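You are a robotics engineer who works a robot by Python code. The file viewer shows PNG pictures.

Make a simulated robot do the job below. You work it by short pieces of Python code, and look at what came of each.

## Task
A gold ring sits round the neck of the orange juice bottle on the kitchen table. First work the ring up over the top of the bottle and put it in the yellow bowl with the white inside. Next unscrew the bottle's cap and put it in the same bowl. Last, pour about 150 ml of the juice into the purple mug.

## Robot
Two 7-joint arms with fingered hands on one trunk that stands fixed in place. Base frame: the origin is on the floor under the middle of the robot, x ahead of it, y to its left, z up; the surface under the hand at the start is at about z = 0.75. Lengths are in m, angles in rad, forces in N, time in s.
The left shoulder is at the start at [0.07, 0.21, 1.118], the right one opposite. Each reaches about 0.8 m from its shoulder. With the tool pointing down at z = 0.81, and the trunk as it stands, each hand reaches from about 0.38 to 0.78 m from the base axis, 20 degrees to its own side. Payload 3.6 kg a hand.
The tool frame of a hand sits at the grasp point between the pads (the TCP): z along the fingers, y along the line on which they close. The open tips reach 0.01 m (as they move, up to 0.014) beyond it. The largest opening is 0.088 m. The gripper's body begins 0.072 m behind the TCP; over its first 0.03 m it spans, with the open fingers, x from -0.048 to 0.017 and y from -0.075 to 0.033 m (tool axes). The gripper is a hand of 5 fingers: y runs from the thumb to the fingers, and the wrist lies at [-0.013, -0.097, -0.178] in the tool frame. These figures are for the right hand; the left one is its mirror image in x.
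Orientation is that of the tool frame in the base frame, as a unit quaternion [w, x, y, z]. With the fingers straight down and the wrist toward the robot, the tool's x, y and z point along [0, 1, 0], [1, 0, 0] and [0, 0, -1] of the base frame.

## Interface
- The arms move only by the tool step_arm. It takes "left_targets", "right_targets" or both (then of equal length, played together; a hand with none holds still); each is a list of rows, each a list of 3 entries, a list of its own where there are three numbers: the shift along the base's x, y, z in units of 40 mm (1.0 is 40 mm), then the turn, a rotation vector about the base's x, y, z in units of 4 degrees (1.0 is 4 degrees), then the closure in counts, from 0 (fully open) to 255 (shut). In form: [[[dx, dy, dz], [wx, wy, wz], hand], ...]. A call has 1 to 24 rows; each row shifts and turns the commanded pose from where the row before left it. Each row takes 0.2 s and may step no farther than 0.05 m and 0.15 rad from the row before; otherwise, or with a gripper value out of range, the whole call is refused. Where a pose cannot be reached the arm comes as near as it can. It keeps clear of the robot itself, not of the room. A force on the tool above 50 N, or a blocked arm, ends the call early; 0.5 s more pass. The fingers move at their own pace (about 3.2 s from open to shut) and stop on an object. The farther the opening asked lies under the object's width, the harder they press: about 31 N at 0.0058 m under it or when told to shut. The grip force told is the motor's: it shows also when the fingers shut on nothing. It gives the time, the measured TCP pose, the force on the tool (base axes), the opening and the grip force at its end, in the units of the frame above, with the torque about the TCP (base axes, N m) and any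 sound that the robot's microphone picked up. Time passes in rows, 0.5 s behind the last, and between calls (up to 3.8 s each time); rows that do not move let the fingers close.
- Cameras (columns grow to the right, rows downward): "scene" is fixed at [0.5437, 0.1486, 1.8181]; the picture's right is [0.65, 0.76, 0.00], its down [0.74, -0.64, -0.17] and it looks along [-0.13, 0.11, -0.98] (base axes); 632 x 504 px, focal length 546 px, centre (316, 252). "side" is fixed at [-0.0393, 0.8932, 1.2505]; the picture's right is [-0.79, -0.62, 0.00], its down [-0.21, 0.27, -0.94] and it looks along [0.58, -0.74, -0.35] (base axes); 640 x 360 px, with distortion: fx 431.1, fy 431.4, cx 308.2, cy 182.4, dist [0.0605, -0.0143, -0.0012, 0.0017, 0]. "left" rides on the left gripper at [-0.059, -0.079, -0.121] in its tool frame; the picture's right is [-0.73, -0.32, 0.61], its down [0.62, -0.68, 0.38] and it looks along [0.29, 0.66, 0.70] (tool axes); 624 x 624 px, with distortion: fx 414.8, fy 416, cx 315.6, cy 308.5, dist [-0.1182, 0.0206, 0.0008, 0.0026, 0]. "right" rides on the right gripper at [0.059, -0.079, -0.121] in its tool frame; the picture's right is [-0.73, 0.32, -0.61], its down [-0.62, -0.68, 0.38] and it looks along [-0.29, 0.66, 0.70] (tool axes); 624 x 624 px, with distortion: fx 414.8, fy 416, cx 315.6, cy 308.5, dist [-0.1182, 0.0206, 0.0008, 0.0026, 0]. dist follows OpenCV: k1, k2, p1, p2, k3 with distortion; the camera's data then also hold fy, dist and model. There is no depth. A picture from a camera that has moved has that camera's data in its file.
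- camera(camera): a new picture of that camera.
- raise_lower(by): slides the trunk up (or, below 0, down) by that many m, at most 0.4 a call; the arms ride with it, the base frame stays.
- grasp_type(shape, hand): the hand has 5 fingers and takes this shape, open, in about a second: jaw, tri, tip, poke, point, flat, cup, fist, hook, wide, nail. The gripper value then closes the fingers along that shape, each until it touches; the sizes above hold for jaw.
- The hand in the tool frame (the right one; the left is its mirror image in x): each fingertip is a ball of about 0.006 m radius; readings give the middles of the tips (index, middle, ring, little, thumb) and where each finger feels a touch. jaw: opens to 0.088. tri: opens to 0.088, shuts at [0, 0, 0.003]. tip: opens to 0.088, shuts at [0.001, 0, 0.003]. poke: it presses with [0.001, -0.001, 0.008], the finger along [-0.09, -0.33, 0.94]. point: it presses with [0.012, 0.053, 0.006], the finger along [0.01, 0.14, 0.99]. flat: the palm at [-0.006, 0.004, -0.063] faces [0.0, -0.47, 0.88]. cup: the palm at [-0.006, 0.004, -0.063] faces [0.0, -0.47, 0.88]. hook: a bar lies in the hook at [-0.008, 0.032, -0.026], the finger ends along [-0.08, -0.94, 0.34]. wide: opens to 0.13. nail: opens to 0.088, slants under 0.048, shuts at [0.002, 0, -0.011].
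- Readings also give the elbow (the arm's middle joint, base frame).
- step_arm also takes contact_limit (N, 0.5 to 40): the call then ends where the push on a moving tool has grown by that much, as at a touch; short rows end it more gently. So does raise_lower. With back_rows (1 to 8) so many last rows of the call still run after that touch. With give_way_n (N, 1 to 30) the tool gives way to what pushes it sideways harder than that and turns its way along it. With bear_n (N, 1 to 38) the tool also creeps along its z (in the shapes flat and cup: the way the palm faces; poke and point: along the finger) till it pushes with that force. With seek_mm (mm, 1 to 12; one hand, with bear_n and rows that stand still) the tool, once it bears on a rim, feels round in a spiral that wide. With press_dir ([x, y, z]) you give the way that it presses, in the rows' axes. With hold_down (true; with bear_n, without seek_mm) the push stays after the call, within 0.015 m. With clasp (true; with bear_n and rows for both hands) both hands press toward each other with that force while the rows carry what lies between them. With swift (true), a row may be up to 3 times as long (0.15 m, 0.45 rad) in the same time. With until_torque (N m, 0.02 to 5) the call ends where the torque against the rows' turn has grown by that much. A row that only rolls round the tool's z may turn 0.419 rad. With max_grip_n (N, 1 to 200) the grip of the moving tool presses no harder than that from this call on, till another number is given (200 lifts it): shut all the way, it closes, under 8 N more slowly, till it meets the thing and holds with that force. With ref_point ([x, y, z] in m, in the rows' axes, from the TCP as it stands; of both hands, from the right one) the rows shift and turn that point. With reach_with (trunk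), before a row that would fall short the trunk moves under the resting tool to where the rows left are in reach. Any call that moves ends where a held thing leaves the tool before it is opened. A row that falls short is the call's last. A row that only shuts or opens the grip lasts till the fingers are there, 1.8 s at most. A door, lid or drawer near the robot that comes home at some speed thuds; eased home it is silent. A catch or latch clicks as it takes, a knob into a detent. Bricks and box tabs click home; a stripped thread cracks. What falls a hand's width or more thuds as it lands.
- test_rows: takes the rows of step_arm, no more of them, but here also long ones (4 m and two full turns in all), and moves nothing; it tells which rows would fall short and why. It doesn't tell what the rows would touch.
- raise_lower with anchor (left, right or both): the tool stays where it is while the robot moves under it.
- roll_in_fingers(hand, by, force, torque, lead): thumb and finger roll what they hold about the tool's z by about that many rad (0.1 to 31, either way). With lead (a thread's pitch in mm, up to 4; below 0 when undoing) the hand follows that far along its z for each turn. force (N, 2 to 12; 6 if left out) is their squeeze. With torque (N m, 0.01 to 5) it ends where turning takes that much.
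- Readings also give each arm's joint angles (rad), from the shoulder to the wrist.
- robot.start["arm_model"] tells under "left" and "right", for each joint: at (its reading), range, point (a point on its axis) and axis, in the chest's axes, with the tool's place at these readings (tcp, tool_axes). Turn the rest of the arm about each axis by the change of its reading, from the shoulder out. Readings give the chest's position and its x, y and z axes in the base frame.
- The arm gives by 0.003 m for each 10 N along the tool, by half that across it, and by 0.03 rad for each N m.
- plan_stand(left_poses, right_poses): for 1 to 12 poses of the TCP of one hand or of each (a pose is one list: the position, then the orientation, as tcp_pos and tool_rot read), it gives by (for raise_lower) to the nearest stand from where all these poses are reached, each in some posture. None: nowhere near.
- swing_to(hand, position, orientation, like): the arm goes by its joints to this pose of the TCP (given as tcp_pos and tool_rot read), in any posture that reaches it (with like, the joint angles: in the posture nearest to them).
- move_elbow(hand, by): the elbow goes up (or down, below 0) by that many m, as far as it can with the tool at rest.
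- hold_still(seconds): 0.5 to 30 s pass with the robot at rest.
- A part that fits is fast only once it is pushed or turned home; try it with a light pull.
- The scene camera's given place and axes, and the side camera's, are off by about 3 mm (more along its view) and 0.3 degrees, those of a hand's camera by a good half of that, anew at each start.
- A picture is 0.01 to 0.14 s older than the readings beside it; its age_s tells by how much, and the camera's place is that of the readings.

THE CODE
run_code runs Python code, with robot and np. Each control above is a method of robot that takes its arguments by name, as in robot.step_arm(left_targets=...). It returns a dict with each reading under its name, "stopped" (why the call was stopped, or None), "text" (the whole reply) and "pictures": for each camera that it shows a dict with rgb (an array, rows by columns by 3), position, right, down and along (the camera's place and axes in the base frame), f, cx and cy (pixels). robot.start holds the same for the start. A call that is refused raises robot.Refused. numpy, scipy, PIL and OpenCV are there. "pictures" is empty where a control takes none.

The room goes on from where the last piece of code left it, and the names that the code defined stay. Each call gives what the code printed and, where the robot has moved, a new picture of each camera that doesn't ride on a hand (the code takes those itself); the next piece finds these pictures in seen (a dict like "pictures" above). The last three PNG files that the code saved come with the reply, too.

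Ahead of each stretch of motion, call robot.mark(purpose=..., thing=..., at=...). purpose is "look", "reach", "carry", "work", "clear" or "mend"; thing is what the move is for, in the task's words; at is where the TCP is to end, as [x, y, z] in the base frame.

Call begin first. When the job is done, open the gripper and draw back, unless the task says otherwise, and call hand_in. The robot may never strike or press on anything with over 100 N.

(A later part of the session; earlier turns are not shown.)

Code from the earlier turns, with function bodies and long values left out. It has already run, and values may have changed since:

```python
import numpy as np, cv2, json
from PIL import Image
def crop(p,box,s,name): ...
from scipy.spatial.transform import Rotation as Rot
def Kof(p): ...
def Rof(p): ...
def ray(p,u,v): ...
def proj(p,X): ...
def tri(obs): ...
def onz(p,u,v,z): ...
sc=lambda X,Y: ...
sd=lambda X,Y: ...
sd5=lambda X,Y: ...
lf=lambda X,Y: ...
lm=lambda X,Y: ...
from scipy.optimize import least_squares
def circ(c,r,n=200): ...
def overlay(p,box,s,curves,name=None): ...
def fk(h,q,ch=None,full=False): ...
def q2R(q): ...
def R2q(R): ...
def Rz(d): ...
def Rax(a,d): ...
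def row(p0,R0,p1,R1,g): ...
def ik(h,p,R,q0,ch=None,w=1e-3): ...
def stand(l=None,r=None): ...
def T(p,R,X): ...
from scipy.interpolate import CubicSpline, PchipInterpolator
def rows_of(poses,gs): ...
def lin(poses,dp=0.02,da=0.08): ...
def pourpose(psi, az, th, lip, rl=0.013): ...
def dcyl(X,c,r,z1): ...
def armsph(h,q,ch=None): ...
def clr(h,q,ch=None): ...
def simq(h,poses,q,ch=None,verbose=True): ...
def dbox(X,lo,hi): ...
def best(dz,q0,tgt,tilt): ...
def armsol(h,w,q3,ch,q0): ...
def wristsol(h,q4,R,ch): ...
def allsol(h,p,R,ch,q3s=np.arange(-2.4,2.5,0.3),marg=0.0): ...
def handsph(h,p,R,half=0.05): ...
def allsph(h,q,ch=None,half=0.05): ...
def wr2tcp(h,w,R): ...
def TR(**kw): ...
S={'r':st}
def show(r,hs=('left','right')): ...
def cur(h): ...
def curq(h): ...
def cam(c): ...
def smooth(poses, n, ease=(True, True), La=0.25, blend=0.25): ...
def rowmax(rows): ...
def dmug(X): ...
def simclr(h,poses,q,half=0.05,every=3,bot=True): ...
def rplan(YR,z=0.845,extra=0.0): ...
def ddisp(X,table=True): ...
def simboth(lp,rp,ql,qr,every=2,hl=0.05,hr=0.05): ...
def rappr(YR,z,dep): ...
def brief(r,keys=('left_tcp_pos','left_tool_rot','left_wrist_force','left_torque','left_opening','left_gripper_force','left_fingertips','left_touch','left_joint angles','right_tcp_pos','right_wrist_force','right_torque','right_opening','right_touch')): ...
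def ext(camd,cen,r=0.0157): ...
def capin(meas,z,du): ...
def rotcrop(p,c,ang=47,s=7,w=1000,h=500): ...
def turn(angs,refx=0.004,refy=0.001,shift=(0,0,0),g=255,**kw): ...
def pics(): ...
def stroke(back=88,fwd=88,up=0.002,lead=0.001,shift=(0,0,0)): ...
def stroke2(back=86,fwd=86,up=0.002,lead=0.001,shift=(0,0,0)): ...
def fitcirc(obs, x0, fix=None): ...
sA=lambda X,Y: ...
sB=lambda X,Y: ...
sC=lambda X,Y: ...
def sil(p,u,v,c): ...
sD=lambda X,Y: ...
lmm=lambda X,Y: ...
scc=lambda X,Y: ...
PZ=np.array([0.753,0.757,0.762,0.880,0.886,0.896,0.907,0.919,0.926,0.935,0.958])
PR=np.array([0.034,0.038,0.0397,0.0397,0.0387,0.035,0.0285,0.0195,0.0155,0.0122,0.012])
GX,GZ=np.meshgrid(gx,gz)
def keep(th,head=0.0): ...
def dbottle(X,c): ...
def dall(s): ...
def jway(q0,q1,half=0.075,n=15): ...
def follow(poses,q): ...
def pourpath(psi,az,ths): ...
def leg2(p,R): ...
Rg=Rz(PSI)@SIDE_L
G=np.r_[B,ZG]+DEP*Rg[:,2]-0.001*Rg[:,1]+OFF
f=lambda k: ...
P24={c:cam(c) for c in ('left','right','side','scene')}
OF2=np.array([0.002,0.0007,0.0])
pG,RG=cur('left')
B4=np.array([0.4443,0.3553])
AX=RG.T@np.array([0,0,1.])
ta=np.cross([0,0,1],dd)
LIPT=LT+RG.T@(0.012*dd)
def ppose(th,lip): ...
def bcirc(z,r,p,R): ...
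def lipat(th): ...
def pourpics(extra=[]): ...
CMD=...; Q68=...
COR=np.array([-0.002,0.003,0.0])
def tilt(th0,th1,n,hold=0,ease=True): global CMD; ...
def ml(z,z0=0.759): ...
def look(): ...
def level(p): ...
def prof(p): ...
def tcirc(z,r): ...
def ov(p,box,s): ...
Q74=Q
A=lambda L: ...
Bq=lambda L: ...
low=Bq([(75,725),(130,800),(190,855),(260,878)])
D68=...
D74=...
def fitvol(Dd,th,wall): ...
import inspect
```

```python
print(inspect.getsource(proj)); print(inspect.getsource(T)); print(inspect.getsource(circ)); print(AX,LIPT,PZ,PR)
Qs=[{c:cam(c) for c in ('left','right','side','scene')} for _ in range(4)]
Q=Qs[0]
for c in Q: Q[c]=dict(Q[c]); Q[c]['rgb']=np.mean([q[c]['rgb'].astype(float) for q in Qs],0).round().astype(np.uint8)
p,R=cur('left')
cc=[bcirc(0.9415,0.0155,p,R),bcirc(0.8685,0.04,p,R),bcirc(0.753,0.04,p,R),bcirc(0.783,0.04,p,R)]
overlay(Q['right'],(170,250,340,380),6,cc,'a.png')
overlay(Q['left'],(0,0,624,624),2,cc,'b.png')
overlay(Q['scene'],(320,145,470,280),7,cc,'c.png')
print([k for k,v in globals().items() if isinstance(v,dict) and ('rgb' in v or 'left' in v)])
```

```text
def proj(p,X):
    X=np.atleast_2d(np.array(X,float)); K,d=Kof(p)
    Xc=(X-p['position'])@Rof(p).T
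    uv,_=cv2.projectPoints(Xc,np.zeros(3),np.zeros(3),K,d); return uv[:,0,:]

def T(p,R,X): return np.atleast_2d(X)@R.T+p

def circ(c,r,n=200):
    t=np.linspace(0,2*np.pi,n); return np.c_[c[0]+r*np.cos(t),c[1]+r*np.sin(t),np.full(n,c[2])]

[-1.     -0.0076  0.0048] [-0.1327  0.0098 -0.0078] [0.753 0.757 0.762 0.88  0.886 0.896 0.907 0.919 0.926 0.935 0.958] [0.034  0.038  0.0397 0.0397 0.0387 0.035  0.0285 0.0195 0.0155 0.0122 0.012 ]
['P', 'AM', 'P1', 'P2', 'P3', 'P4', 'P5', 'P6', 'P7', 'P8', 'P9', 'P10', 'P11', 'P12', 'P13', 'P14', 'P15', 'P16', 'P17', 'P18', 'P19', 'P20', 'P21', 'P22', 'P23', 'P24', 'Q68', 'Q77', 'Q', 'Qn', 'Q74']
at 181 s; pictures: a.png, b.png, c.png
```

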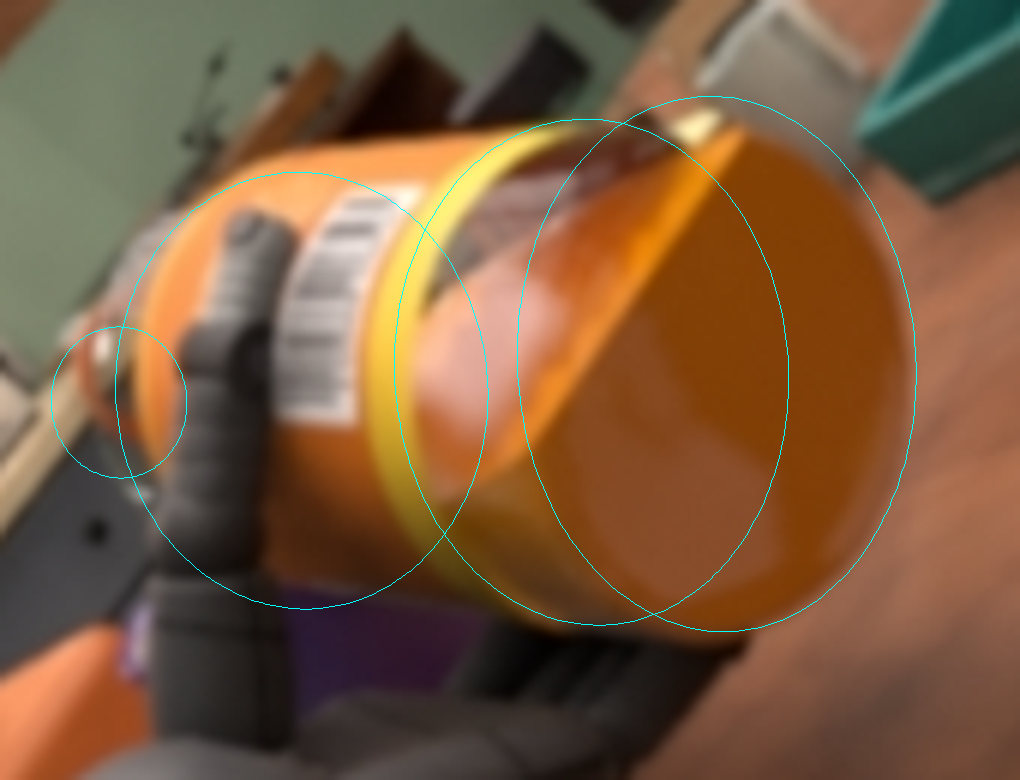

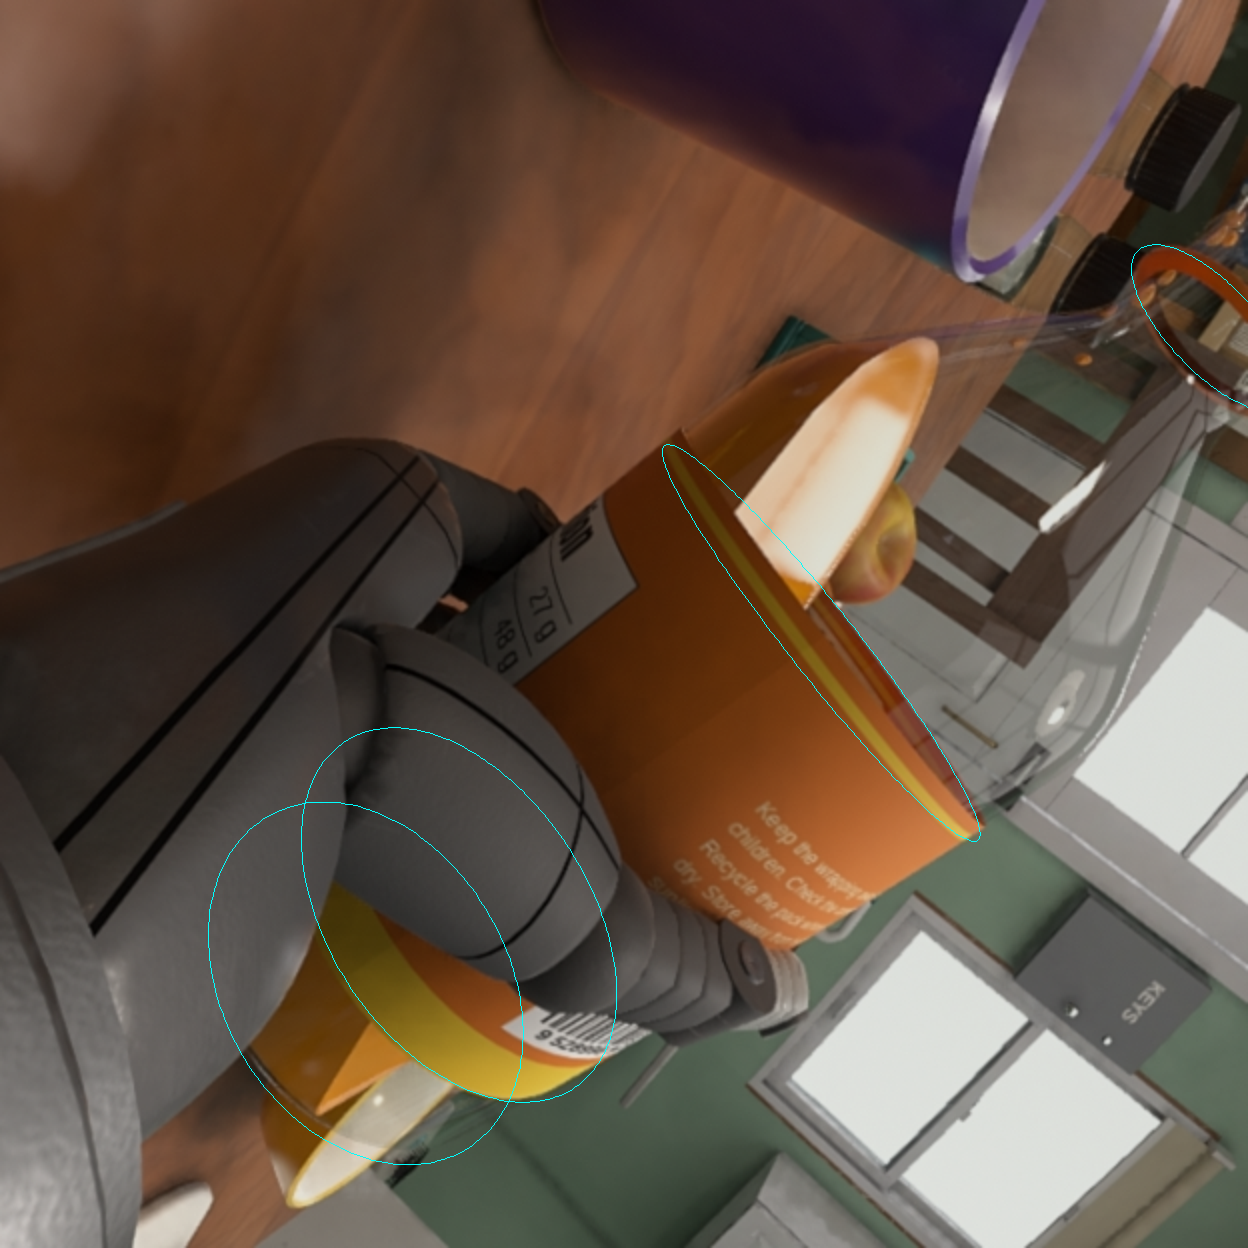

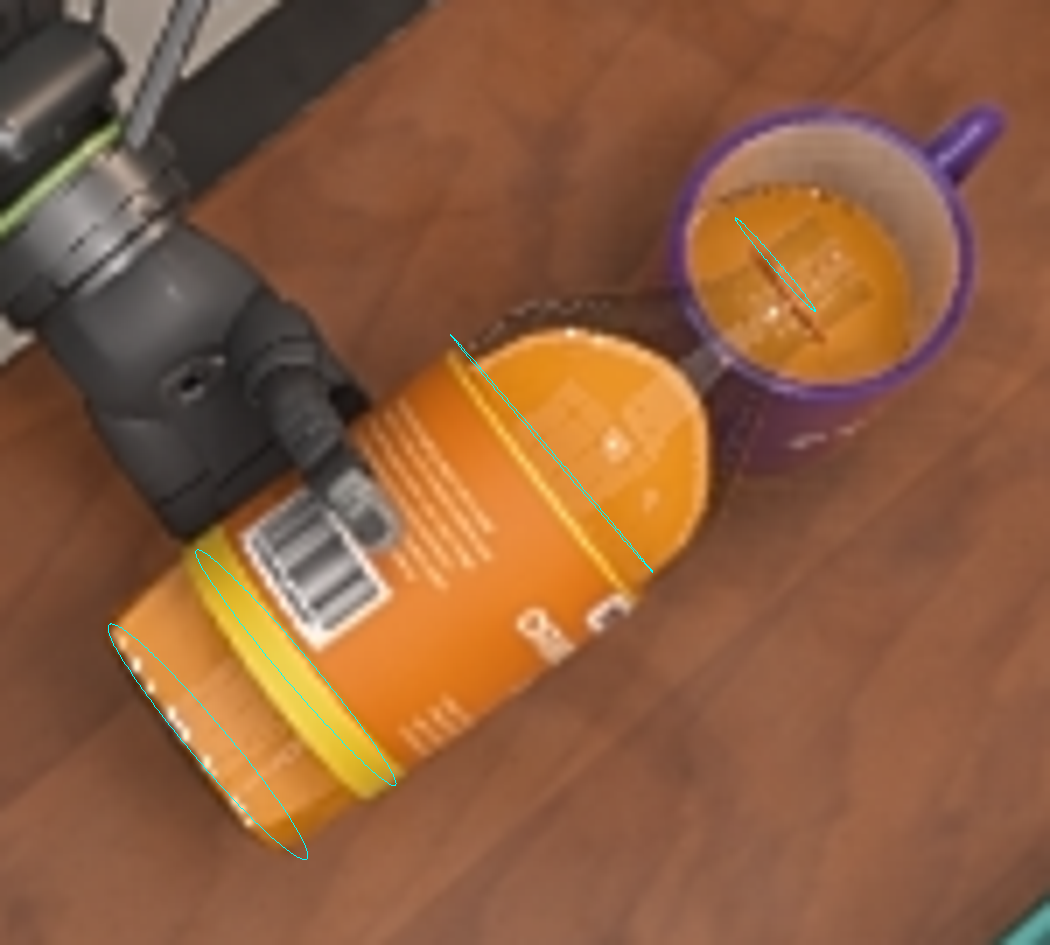

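```python
for k in ['P19','P20','P21','P22','P23','P24','Q68','Q77','Qn','Q74']:
    d=globals()[k]
    print(k,list(d.keys()), np.round(d['left']['position'],4) if 'left' in d else None, np.round(d['left']['along'],3) if 'left' in d else None)
print(T(pG,RG,[-0.059,-0.079,-0.121]))
```

```text
P19 ['left', 'right', 'side'] [0.3869 0.2765 1.0821] [ 0.544  0.469 -0.696]
P20 ['left', 'right', 'side'] [0.3867 0.2761 1.1092] [ 0.54   0.469 -0.698]
P21 ['left', 'right', 'side', 'scene'] [0.5412 0.0526 0.9212] [ 0.67   0.261 -0.695]
P22 ['left', 'right', 'side', 'scene'] [0.5391 0.0525 0.9674] [ 0.671  0.255 -0.696]
P23 ['left', 'right', 'side', 'scene'] [0.3079 0.3431 0.8832] [ 0.924  0.25  -0.291]
P24 ['left', 'right', 'side', 'scene'] [0.3057 0.3401 0.8867] [ 0.923  0.251 -0.293]
Q68 ['left', 'right', 'side', 'scene'] [0.3198 0.4296 0.8937] [ 0.905 -0.198 -0.377]
Q77 ['left', 'right', 'side', 'scene'] [0.3176 0.4379 0.8876] [ 0.904 -0.253 -0.345]
Qn ['position', 'right', 'down', 'along', 'f', 'cx', 'cy', 'fy', 'dist', 'model', 'age_s', 'rgb'] None None
Q74 ['left', 'right', 'side', 'scene'] [0.3176 0.4374 0.8907] [ 0.904 -0.236 -0.358]
[[0.3051 0.3421 0.8844]]
at 181 s; pictures: none, as the robot has not moved
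```

```python
a=P24['left']['rgb']; b=Q['left']['rgb']
box=(100,100,624,624)
A=Image.fromarray(a).crop(box).resize((1048,1048),Image.BICUBIC); Bm=Image.fromarray(b).crop(box).resize((1048,1048),Image.BICUBIC)
A.save('a.png'); Bm.save('b.png'); Image.blend(A,Bm,0.5).save('c.png')
```

```text
at 181 s; pictures: a.png, b.png, c.png
```

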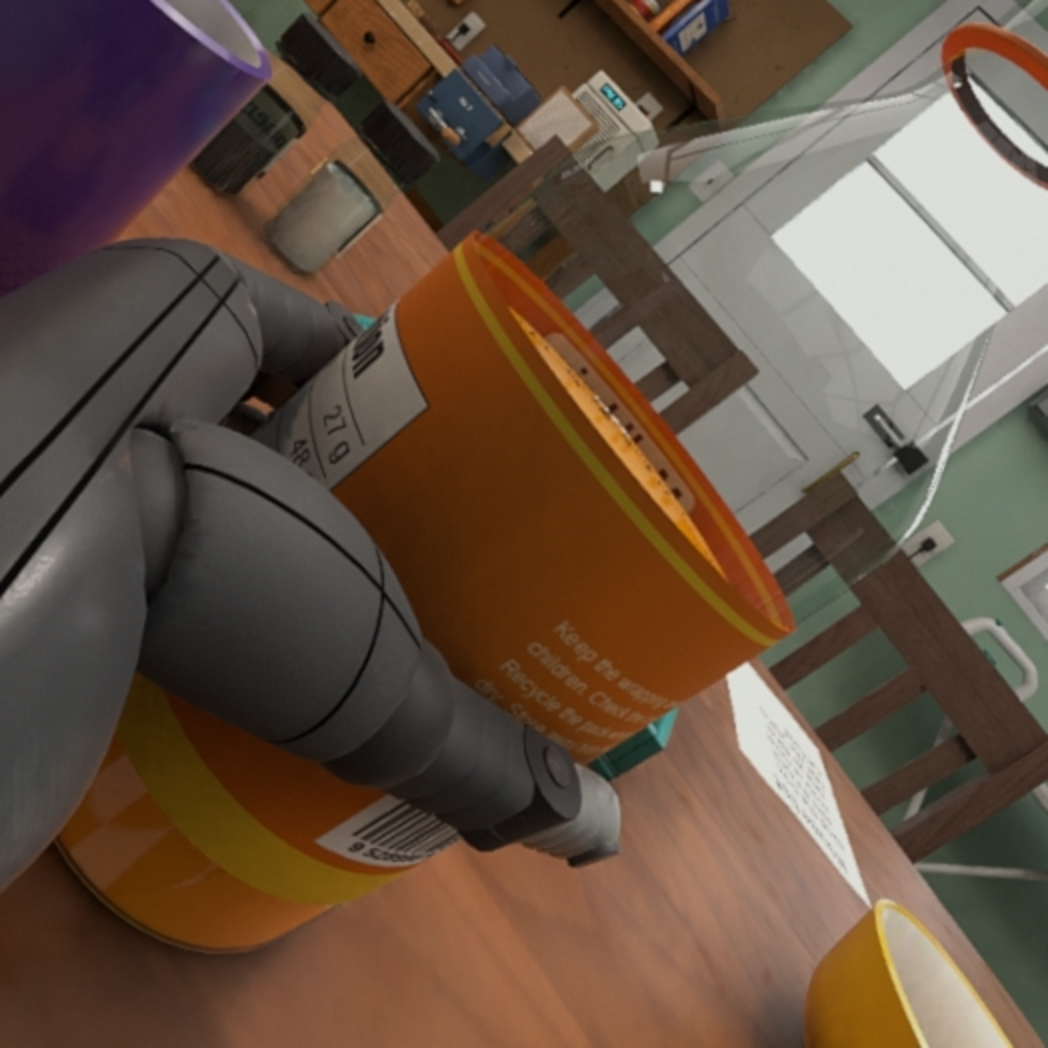

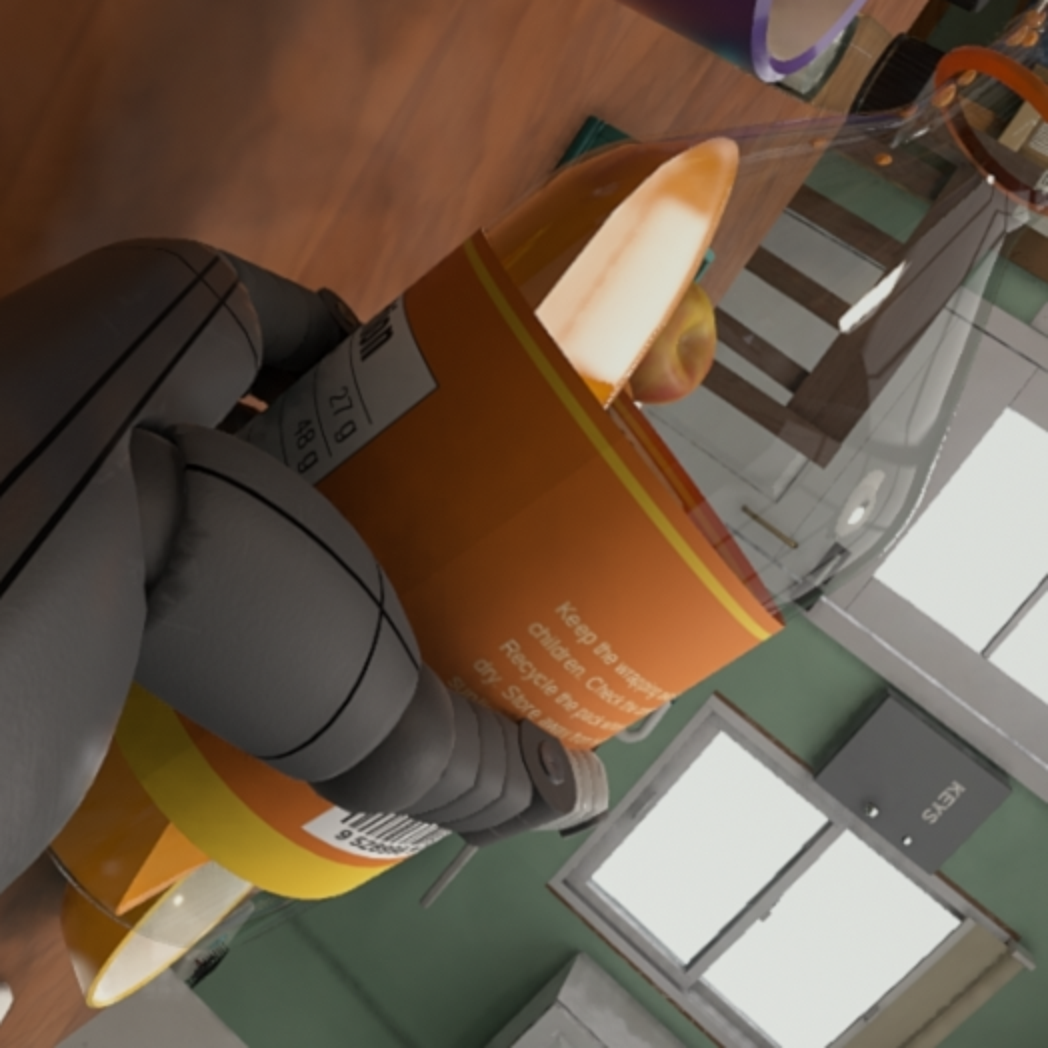

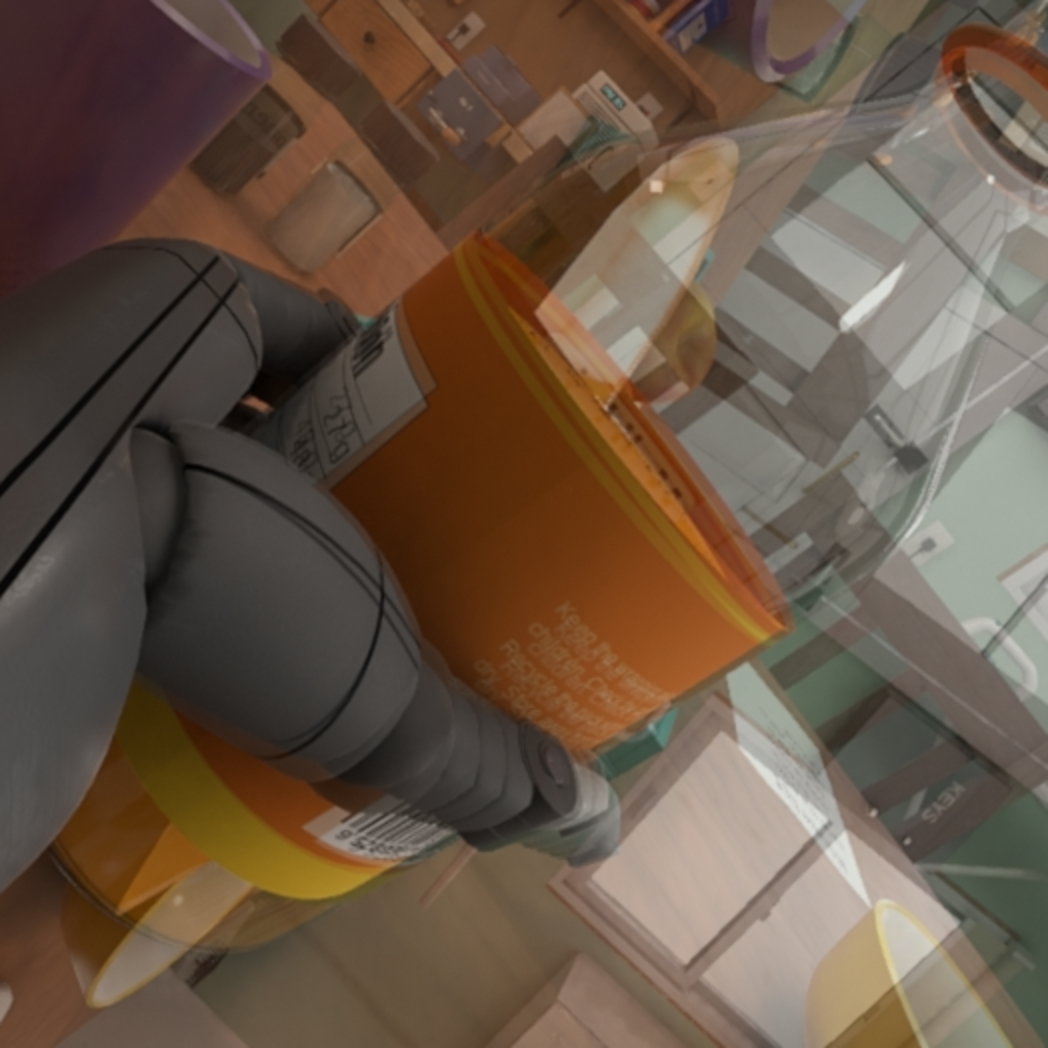

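```python
from scipy.optimize import least_squares
def ray_(p,uv):
    K,d=Kof(p); x=cv2.undistortPoints(np.array(uv,float).reshape(-1,1,2),K,d)[:,0,:]
    v=np.c_[x,np.ones(len(x))]@Rof(p); return v/np.linalg.norm(v,axis=1)[:,None]
def oncyl(p,uv,c,r):
    o=np.array(p['position']); out=[]
    for v in ray_(p,uv):
        a=v[:2]@v[:2]; b=2*v[:2]@(o[:2]-c); cc=(o[:2]-c)@(o[:2]-c)-r*r
        t=(-b-np.sqrt(b*b-4*a*cc))/(2*a); out.append(o+t*v)
    return np.array(out)
u0=(np.array([(426,405),(316,843),(561,629),(333,412),(508,667),(339,452),(362,822),(600,700),(640,690)])+0.5)/2-0.5+100
u1=(np.array([(437,386),(303,826),(563,609),(338,394),(510,648),(345,432),(350,808),(600,684),(638,680)])+0.5)/2-0.5+100
ga=cv2.cvtColor(a,cv2.COLOR_RGB2GRAY); gb=cv2.cvtColor(b,cv2.COLOR_RGB2GRAY)
def hp(g):
    g=g.astype(np.float32); return np.log(cv2.GaussianBlur(g,(0,0),0.7)+10)-np.log(cv2.GaussianBlur(g,(0,0),5)+10)
ha,hb=hp(ga),hp(gb); u1r=[]
for x0,x1 in zip(u0,u1):
    t=cv2.resize(cv2.getRectSubPix(ha,(17,17),tuple(x0)),None,fx=4,fy=4,interpolation=cv2.INTER_CUBIC); s=cv2.resize(cv2.getRectSubPix(hb,(23,23),tuple(x1)),None,fx=4,fy=4,interpolation=cv2.INTER_CUBIC)
    m=cv2.matchTemplate(s,t,cv2.TM_CCOEFF_NORMED); _,mx,_,l=cv2.minMaxLoc(m); d=(np.array(l)-12)/4; u1r.append(x1+d); print(x0,d,round(mx,2))
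u1r=np.array(u1r); keep=[0,1,2,3,4,5,7,8]
X0=oncyl(P24['left'],u0,B4,0.040); c0=np.r_[B4,0.825]
p,R=cur('left')
def Xnow(x,X): # in-hand change given in the grasp-time base axes
    Xg=(np.atleast_2d(X)-c0)@Rot.from_rotvec(x[:3]).as_matrix().T+c0+x[3:]
    return T(p,R,(Xg-pG)@RG)
nk=np.r_[B4,0.9415]
usc=np.array([788,299])/7-0.5+[320,145]; usd=np.array([362,270])/7-0.5+[170,220]
def res(x,w):
    return np.r_[(proj(Q['left'],Xnow(x,X0[keep]))-u1r[keep]).ravel(), w*(proj(Q['scene'],Xnow(x,nk))[0]-usc), w*(proj(Q['side'],Xnow(x,nk))[0]-usd)]
for w in (1e-3,1):
    f=least_squares(res,np.zeros(6),args=(w,)); print('rot deg',np.degrees(f.x[:3]),'shift',f.x[3:],'res',np.round(f.fun[:-4],1),np.round(f.fun[-4:]/w,1))
XH=f.x
cc=[Xnow(XH,circ([*B4,z],r)) for z,r in ((0.9415,0.0155),(0.8685,0.04),(0.753,0.036),(0.783,0.04))]
overlay(Q['right'],(170,250,340,380),6,cc,'a.png')
overlay(Q['left'],(0,0,624,624),2,cc,'b.png')
overlay(Q['scene'],(320,145,470,280),7,cc,'c.png');
```

```text
[312.75 302.25] [-1.  -0.5] 0.99
[257.75 521.25] [-0.25  1.75] 0.99
[380.25 414.25] [-0.25  0.5 ] 0.98
[266.25 305.75] [ 0.75 -0.75] 0.96
[353.75 433.25] [-1.25 -0.25] 0.98
[269.25 325.75] [ 0.  -0.5] 0.98
[280.75 510.75] [-0.75  1.  ] 0.24
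[399.75 449.75] [-1.75  0.75] 0.95
[419.75 444.75] [-1.25 -1.75] 0.93
rot deg [ 0.9812  3.3164 -0.7791] shift [ 0.0003  0.0027 -0.0012] res [ 0.1 -0.1  0.1 -0.1 -0.1 -0.2 -0.2  0.2  0.1  0.  -0.  -0.1 -0.1  0.   0.1  0.2] [ 0.4 -1.7 -1.7 -0.1]
rot deg [ 0.9569  3.5788 -0.7016] shift [ 0.0003  0.0028 -0.0014] res [ 0.2  0.1 -0.1  0.1 -0.  -0.3 -0.3  0.3  0.2 -0.  -0.   0.  -0.3 -0.1 -0.1  0.1] [ 0.5 -1.4 -1.8 -0.2]
at 181 s; pictures: a.png, b.png, c.png
```

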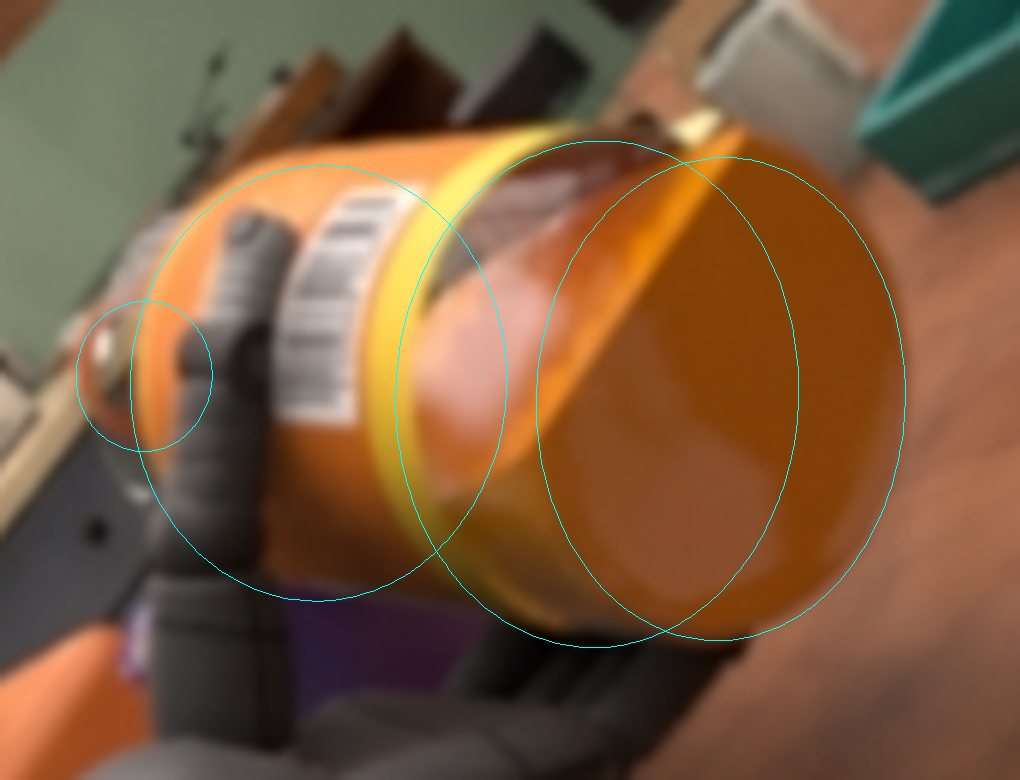

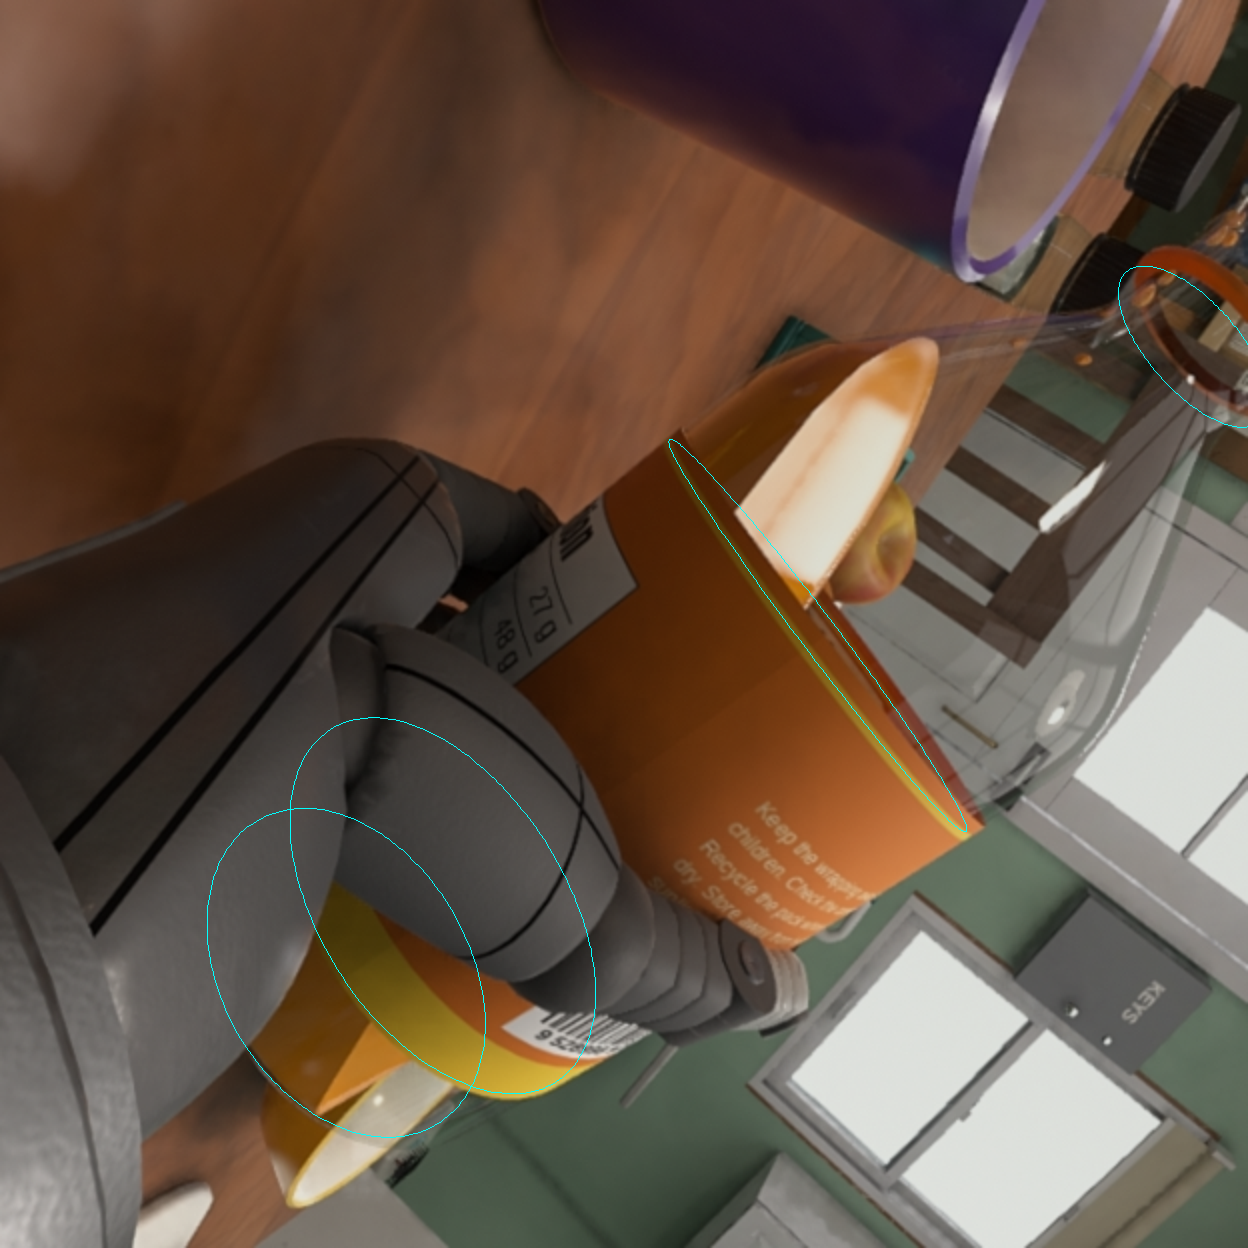

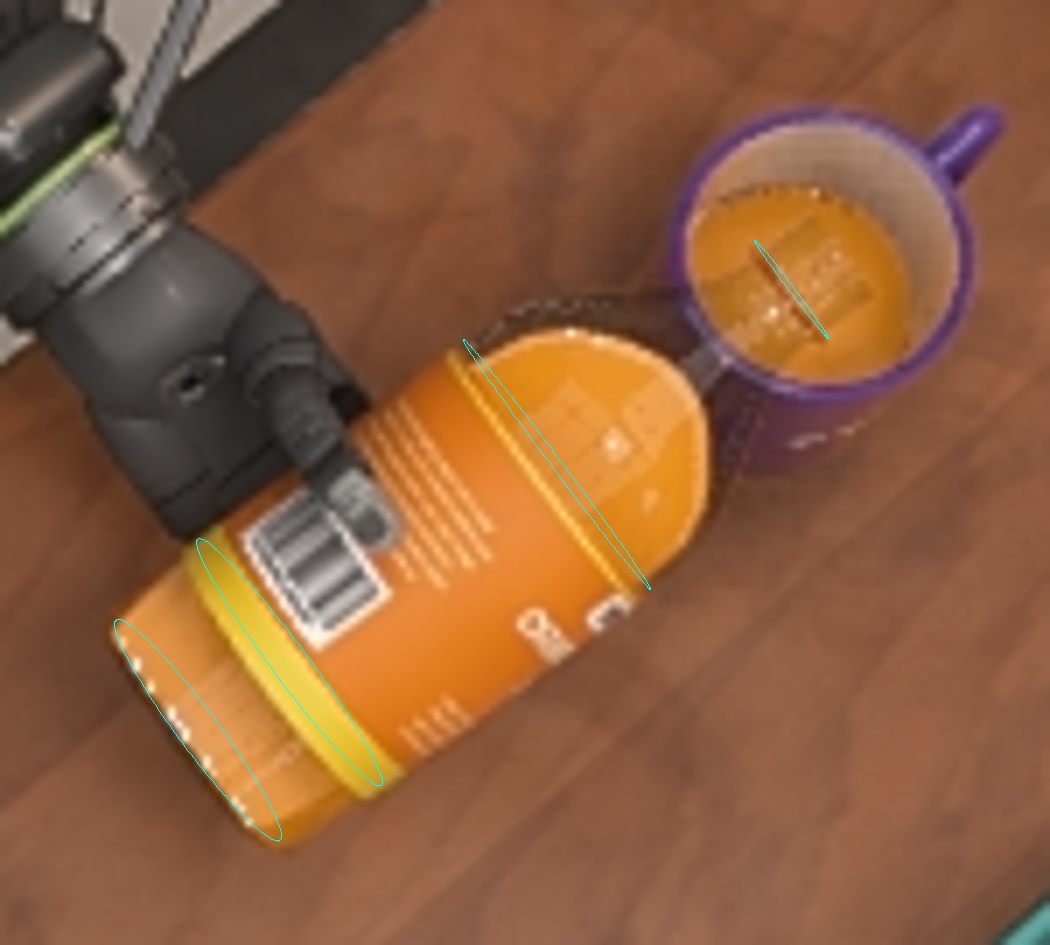

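```python
BT=np.array([0.4475,0.349])
def setpose(x,k=1.0):
    Rd=Rot.from_rotvec(np.r_[x[:2]*k,0]).as_matrix()
    Rt=Rd.T@RG
    cb=((np.r_[B4,0.753]-c0)@Rot.from_rotvec(x[:3]*k).as_matrix().T+c0+x[3:]-pG)@RG  # bottom centre in tool axes
    return np.r_[BT,0.753]-Rt@cb,Rt
pT,RT=setpose(XH,0.9); print(pT,RT)
pe,Re_=CMD; up=pT+[0,0,0.012]
way=[(pe,Re_),(up+0.35*(pe-up)+[0,0,0.010],Rax(ta,24)@RT),(up+[0,0,0.006],Rax(ta,3)@RT),(up,RT)]
PS=smooth(way,20,blend=0.3); rows=rows_of(PS,160); print(rowmax(rows)); print(TR(left_targets=rows))
q0=curq('left'); qs,em=follow(PS,q0); print(em,qs[-1])
prof=np.vstack([circ([*B4,z],r,36) for z,r in zip(PZ,PR)])
Xg=((prof-c0)@Rot.from_rotvec(XH[:3]).as_matrix().T+c0+XH[3:]-pG)@RG
for (pp,RR),q in zip(PS[1:],qs):
    W=T(pp,RR,Xg); s=allsph('left',q,None,0.04); ov=s[s[:,0]>0.27]
    print(np.round(pp,3),'bottle zmin %.4f mug %.3f'%(W[:,2].min(),dmug(W).min()),'hand zmin %.3f'%(ov[:,2]-ov[:,3]).min(),'all zmin %.3f'%(s[:,2]-s[:,3]).min(),np.round(dall(s)[1:],3))
s=allsph('left',qs[-1],None,0.04); i=np.argsort(s[:,2]-s[:,3])[:8]; print(np.round(s[i],3))
Image.fromarray(Q['scene']['rgb']).resize((1264,1008),Image.BICUBIC).save('a.png')
Image.fromarray(P24['side']['rgb']).resize((1280,720),Image.BICUBIC).save('b.png')
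Image.fromarray(P24['right']['rgb']).save('c.png')
```

```text
[0.4519 0.3454 0.8271] [[ 0.0569  0.4694  0.8811]
 [-0.0239  0.8829 -0.4689]
 [-0.9981  0.0056  0.0615]]
(np.float64(0.004), 0.083)
every row is in reach
4.710412957067884e-07 [-0.4556  0.2225  0.2846  1.9833  0.1639  0.0375  1.7589]
[0.457 0.38  0.856] bottle zmin 0.7956 mug 0.013 hand zmin 0.784 all zmin 0.778 [0.032 0.185]
[0.457 0.379 0.856] bottle zmin 0.7940 mug 0.014 hand zmin 0.783 all zmin 0.777 [0.031 0.183]
[0.457 0.378 0.856] bottle zmin 0.7913 mug 0.018 hand zmin 0.782 all zmin 0.777 [0.03  0.181]
[0.457 0.377 0.856] bottle zmin 0.7881 mug 0.023 hand zmin 0.782 all zmin 0.776 [0.03  0.178]
[0.456 0.375 0.856] bottle zmin 0.7848 mug 0.027 hand zmin 0.781 all zmin 0.775 [0.029 0.175]
[0.456 0.373 0.856] bottle zmin 0.7818 mug 0.033 hand zmin 0.781 all zmin 0.775 [0.029 0.173]
[0.456 0.371 0.856] bottle zmin 0.7792 mug 0.039 hand zmin 0.781 all zmin 0.774 [0.029 0.17 ]
[0.455 0.368 0.856] bottle zmin 0.7771 mug 0.044 hand zmin 0.781 all zmin 0.774 [0.029 0.168]
[0.455 0.366 0.856] bottle zmin 0.7751 mug 0.050 hand zmin 0.782 all zmin 0.774 [0.03  0.166]
[0.455 0.364 0.856] bottle zmin 0.7736 mug 0.056 hand zmin 0.783 all zmin 0.773 [0.031 0.164]
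[0.454 0.362 0.855] bottle zmin 0.7727 mug 0.062 hand zmin 0.785 all zmin 0.773 [0.033 0.163]
[0.454 0.359 0.855] bottle zmin 0.7722 mug 0.068 hand zmin 0.787 all zmin 0.773 [0.035 0.161]
[0.454 0.357 0.855] bottle zmin 0.7722 mug 0.075 hand zmin 0.790 all zmin 0.774 [0.038 0.161]
[0.453 0.353 0.854] bottle zmin 0.7720 mug 0.082 hand zmin 0.791 all zmin 0.774 [0.039 0.159]
[0.453 0.35  0.852] bottle zmin 0.7715 mug 0.089 hand zmin 0.791 all zmin 0.771 [0.04  0.158]
[0.452 0.347 0.85 ] bottle zmin 0.7707 mug 0.095 hand zmin 0.788 all zmin 0.767 [0.037 0.155]
[0.452 0.346 0.847] bottle zmin 0.7698 mug 0.095 hand zmin 0.785 all zmin 0.764 [0.034 0.153]
[0.452 0.345 0.844] bottle zmin 0.7686 mug 0.092 hand zmin 0.782 all zmin 0.760 [0.031 0.153]
[0.452 0.345 0.84 ] bottle zmin 0.7659 mug 0.090 hand zmin 0.779 all zmin 0.757 [0.028 0.154]
[0.452 0.345 0.839] bottle zmin 0.7648 mug 0.089 hand zmin 0.778 all zmin 0.755 [0.026 0.154]
[[ 0.25   0.343  0.815  0.06 ]
 [ 0.25   0.343  0.815  0.045]
 [ 0.224  0.338  0.817  0.045]
 [-0.036  0.287  0.838  0.065]
 [ 0.198  0.333  0.819  0.045]
 [ 0.172  0.328  0.821  0.045]
 [ 0.305  0.351  0.818  0.04 ]
 [ 0.146  0.322  0.824  0.045]]
at 181 s; pictures: scene, side, a.png, b.png, c.png
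```

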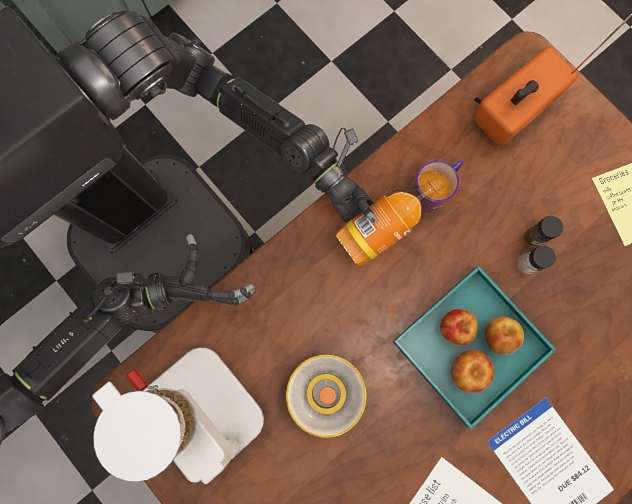

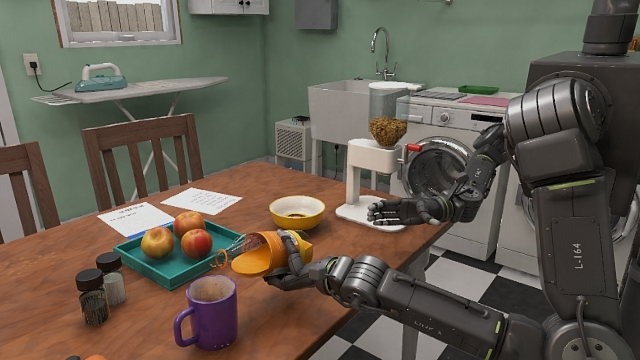

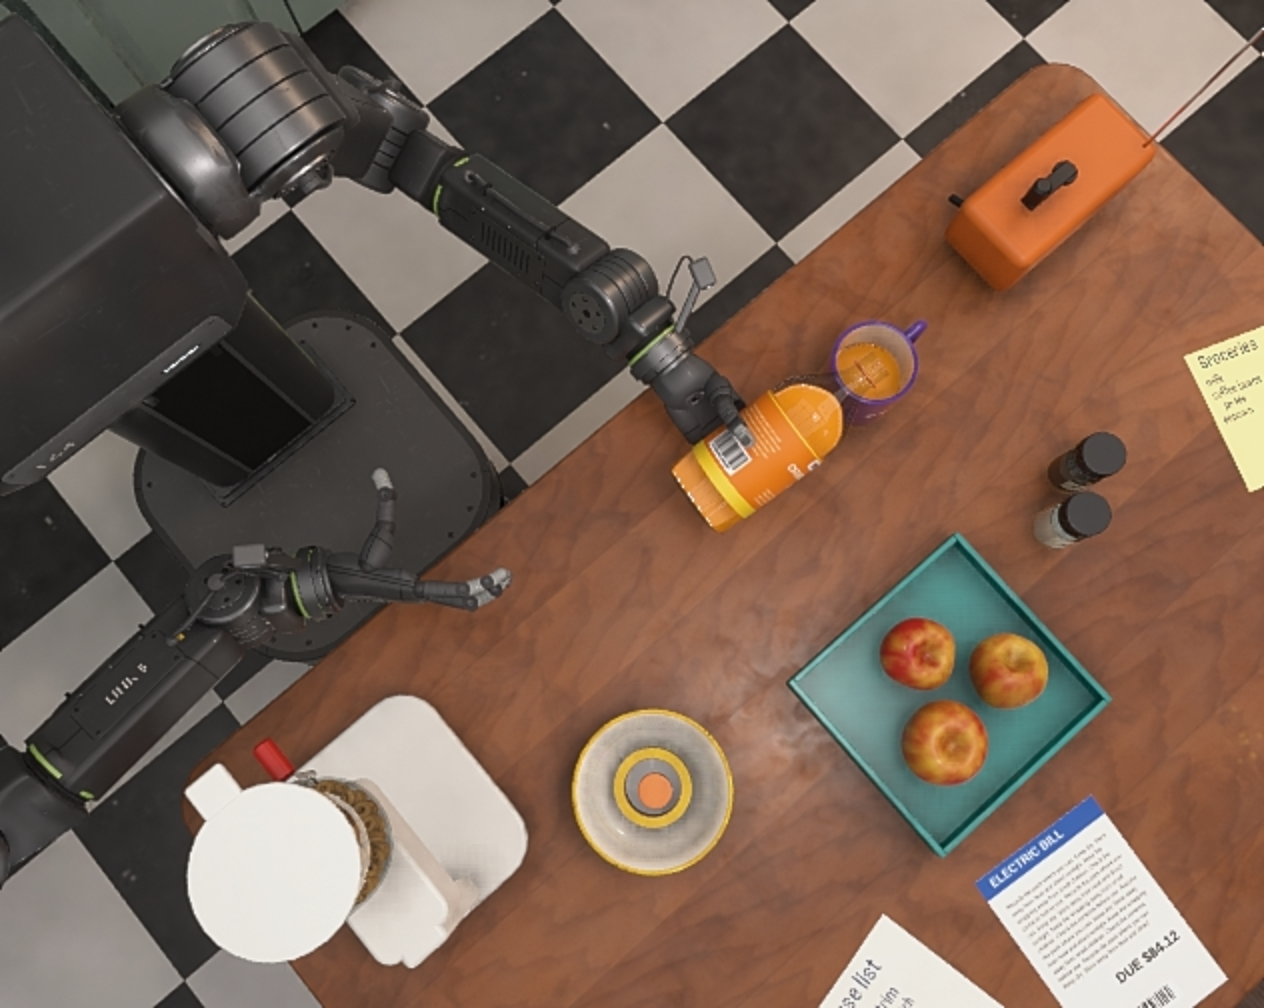

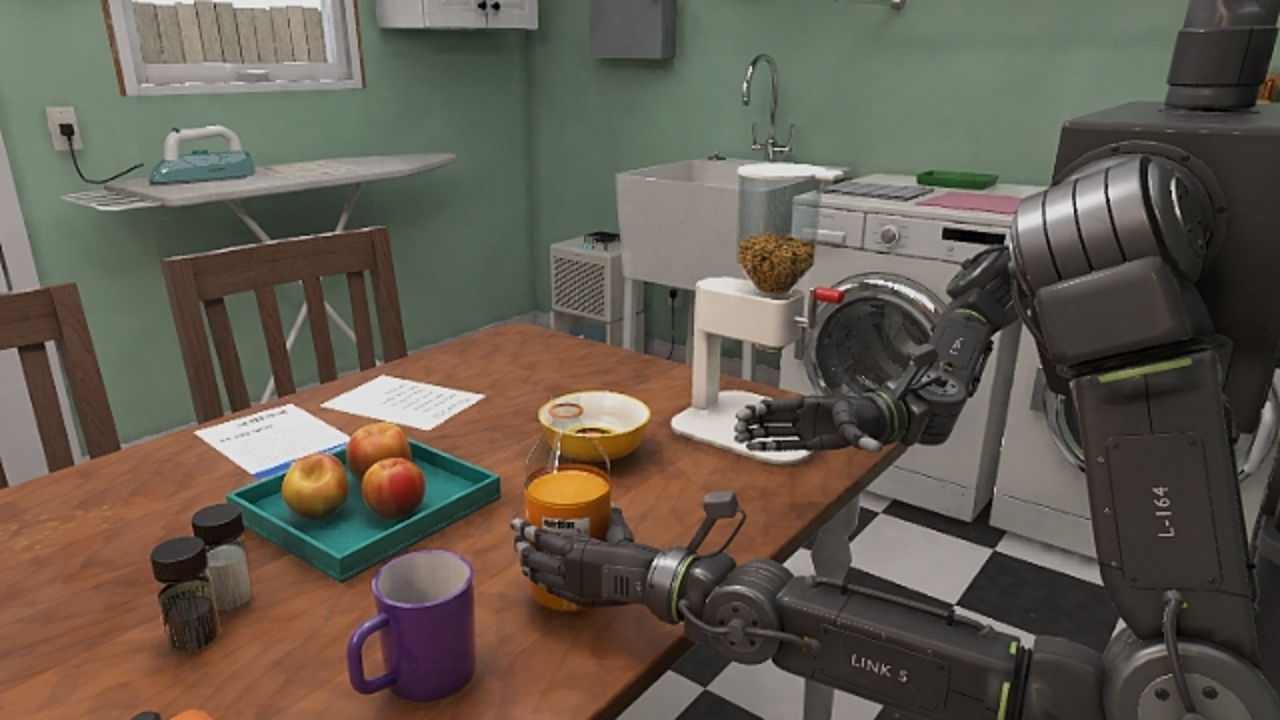

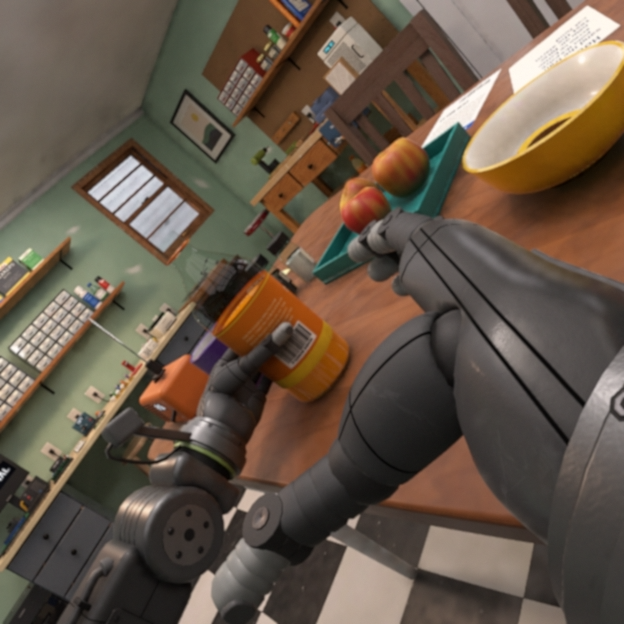

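```python
robot.mark(purpose="carry",thing="orange juice bottle",at=[float(v) for v in pT])
r=robot.step_arm(left_targets=rows); show(r,('left',)); CMD=PS[-1]
Q2={c:cam(c) for c in ('left','right','side','scene')}
def inhand(Qx,xi):
    p,R=cur('left')
    def Xn(x,X):
        Xg=(np.atleast_2d(X)-c0)@Rot.from_rotvec(x[:3]).as_matrix().T+c0+x[3:]
        return T(p,R,(Xg-pG)@RG)
    hb=hp(cv2.cvtColor(Qx['left']['rgb'],cv2.COLOR_RGB2GRAY)); uu=[];kk=[]
    for i in keep:
        x1=proj(Qx['left'],Xn(xi,X0[i]))[0]
        t=cv2.resize(cv2.getRectSubPix(ha,(17,17),tuple(u0[i])),None,fx=4,fy=4,interpolation=cv2.INTER_CUBIC); s=cv2.resize(cv2.getRectSubPix(hb,(33,33),tuple(x1)),None,fx=4,fy=4,interpolation=cv2.INTER_CUBIC)
        _,mx,_,l=cv2.minMaxLoc(cv2.matchTemplate(s,t,cv2.TM_CCOEFF_NORMED))
        if mx>0.8: uu.append(x1+(np.array(l)-32)/4); kk.append(i)
    f=least_squares(lambda x:(proj(Qx['left'],Xn(x,X0[kk]))-np.array(uu)).ravel(),xi)
    e=Xn(f.x,[[*B4,0.753],[*B4,0.9415]]); ax=(e[1]-e[0])/0.1885
    print(kk,'rot',np.degrees(f.x[:3]),'shift',f.x[3:],'rms %.2f'%f.fun.std(),'bottom',e[0],'lean deg (x,y)',np.degrees(ax[:2]))
    return f.x,Xn
XH2,Xn=inhand(Q2,XH)
cc=[Xn(XH2,circ([*B4,z],r)) for z,r in ((0.9415,0.0155),(0.8685,0.04),(0.753,0.036),(0.783,0.04))]
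overlay(Q2['right'],(160,220,380,420),5,cc,'a.png')
overlay(Q2['side'],(220,170,380,330),6,cc,'b.png')
Image.fromarray(Q2['left']['rgb']).save('c.png')
```

```text
t 185.4 stopped: None
   left_tcp_pos: [0.4544, 0.3448, 0.8391]
   left_tool_rot: [0.706, 0.168, 0.666, -0.173]
   left_wrist_force: [0.2, 0.0, -3.2]
   left_torque: [-0.05, 0.0, -0.02]
   left_opening: 0.0694
   left_gripper_force: 27.5
   left_shape: wide
   left_fingertips: [[-0.0042, 0.0443, 0.0024], [0.0079, 0.044, 0.0032], [0.0242, 0.0435, -0.0001], [0.0362, 0.0487, -0.0174], [0.0004, -0.0397, 0.0024]]
   left_touch: [[-0.0048, 0.0426, -0.0104], [0.0096, 0.0402, 0.0026], [0.0243, 0.0401, -0.0009], -, [-0.0004, -0.0373, -0.0027]]
   left_joint angles: [-0.456, 0.22, 0.284, 1.983, 0.201, 0.037, 1.714]
   left_elbow: [-0.0385, 0.2847, 0.8407]
   left joints allow a turn about the tool's z of: [2.094, -3.491]
   chest position: [0.0021, 0.0012, 1.1193]
[8] rot [ 0.9607  3.5751 -0.703 ] shift [-0.0002  0.0032 -0.0038] rms 0.00 bottom [0.4489 0.3491 0.7626] lean deg (x,y) [ 0.5631 -0.313 ]
at 185 s; pictures: scene, side, a.png, b.png, c.png
```

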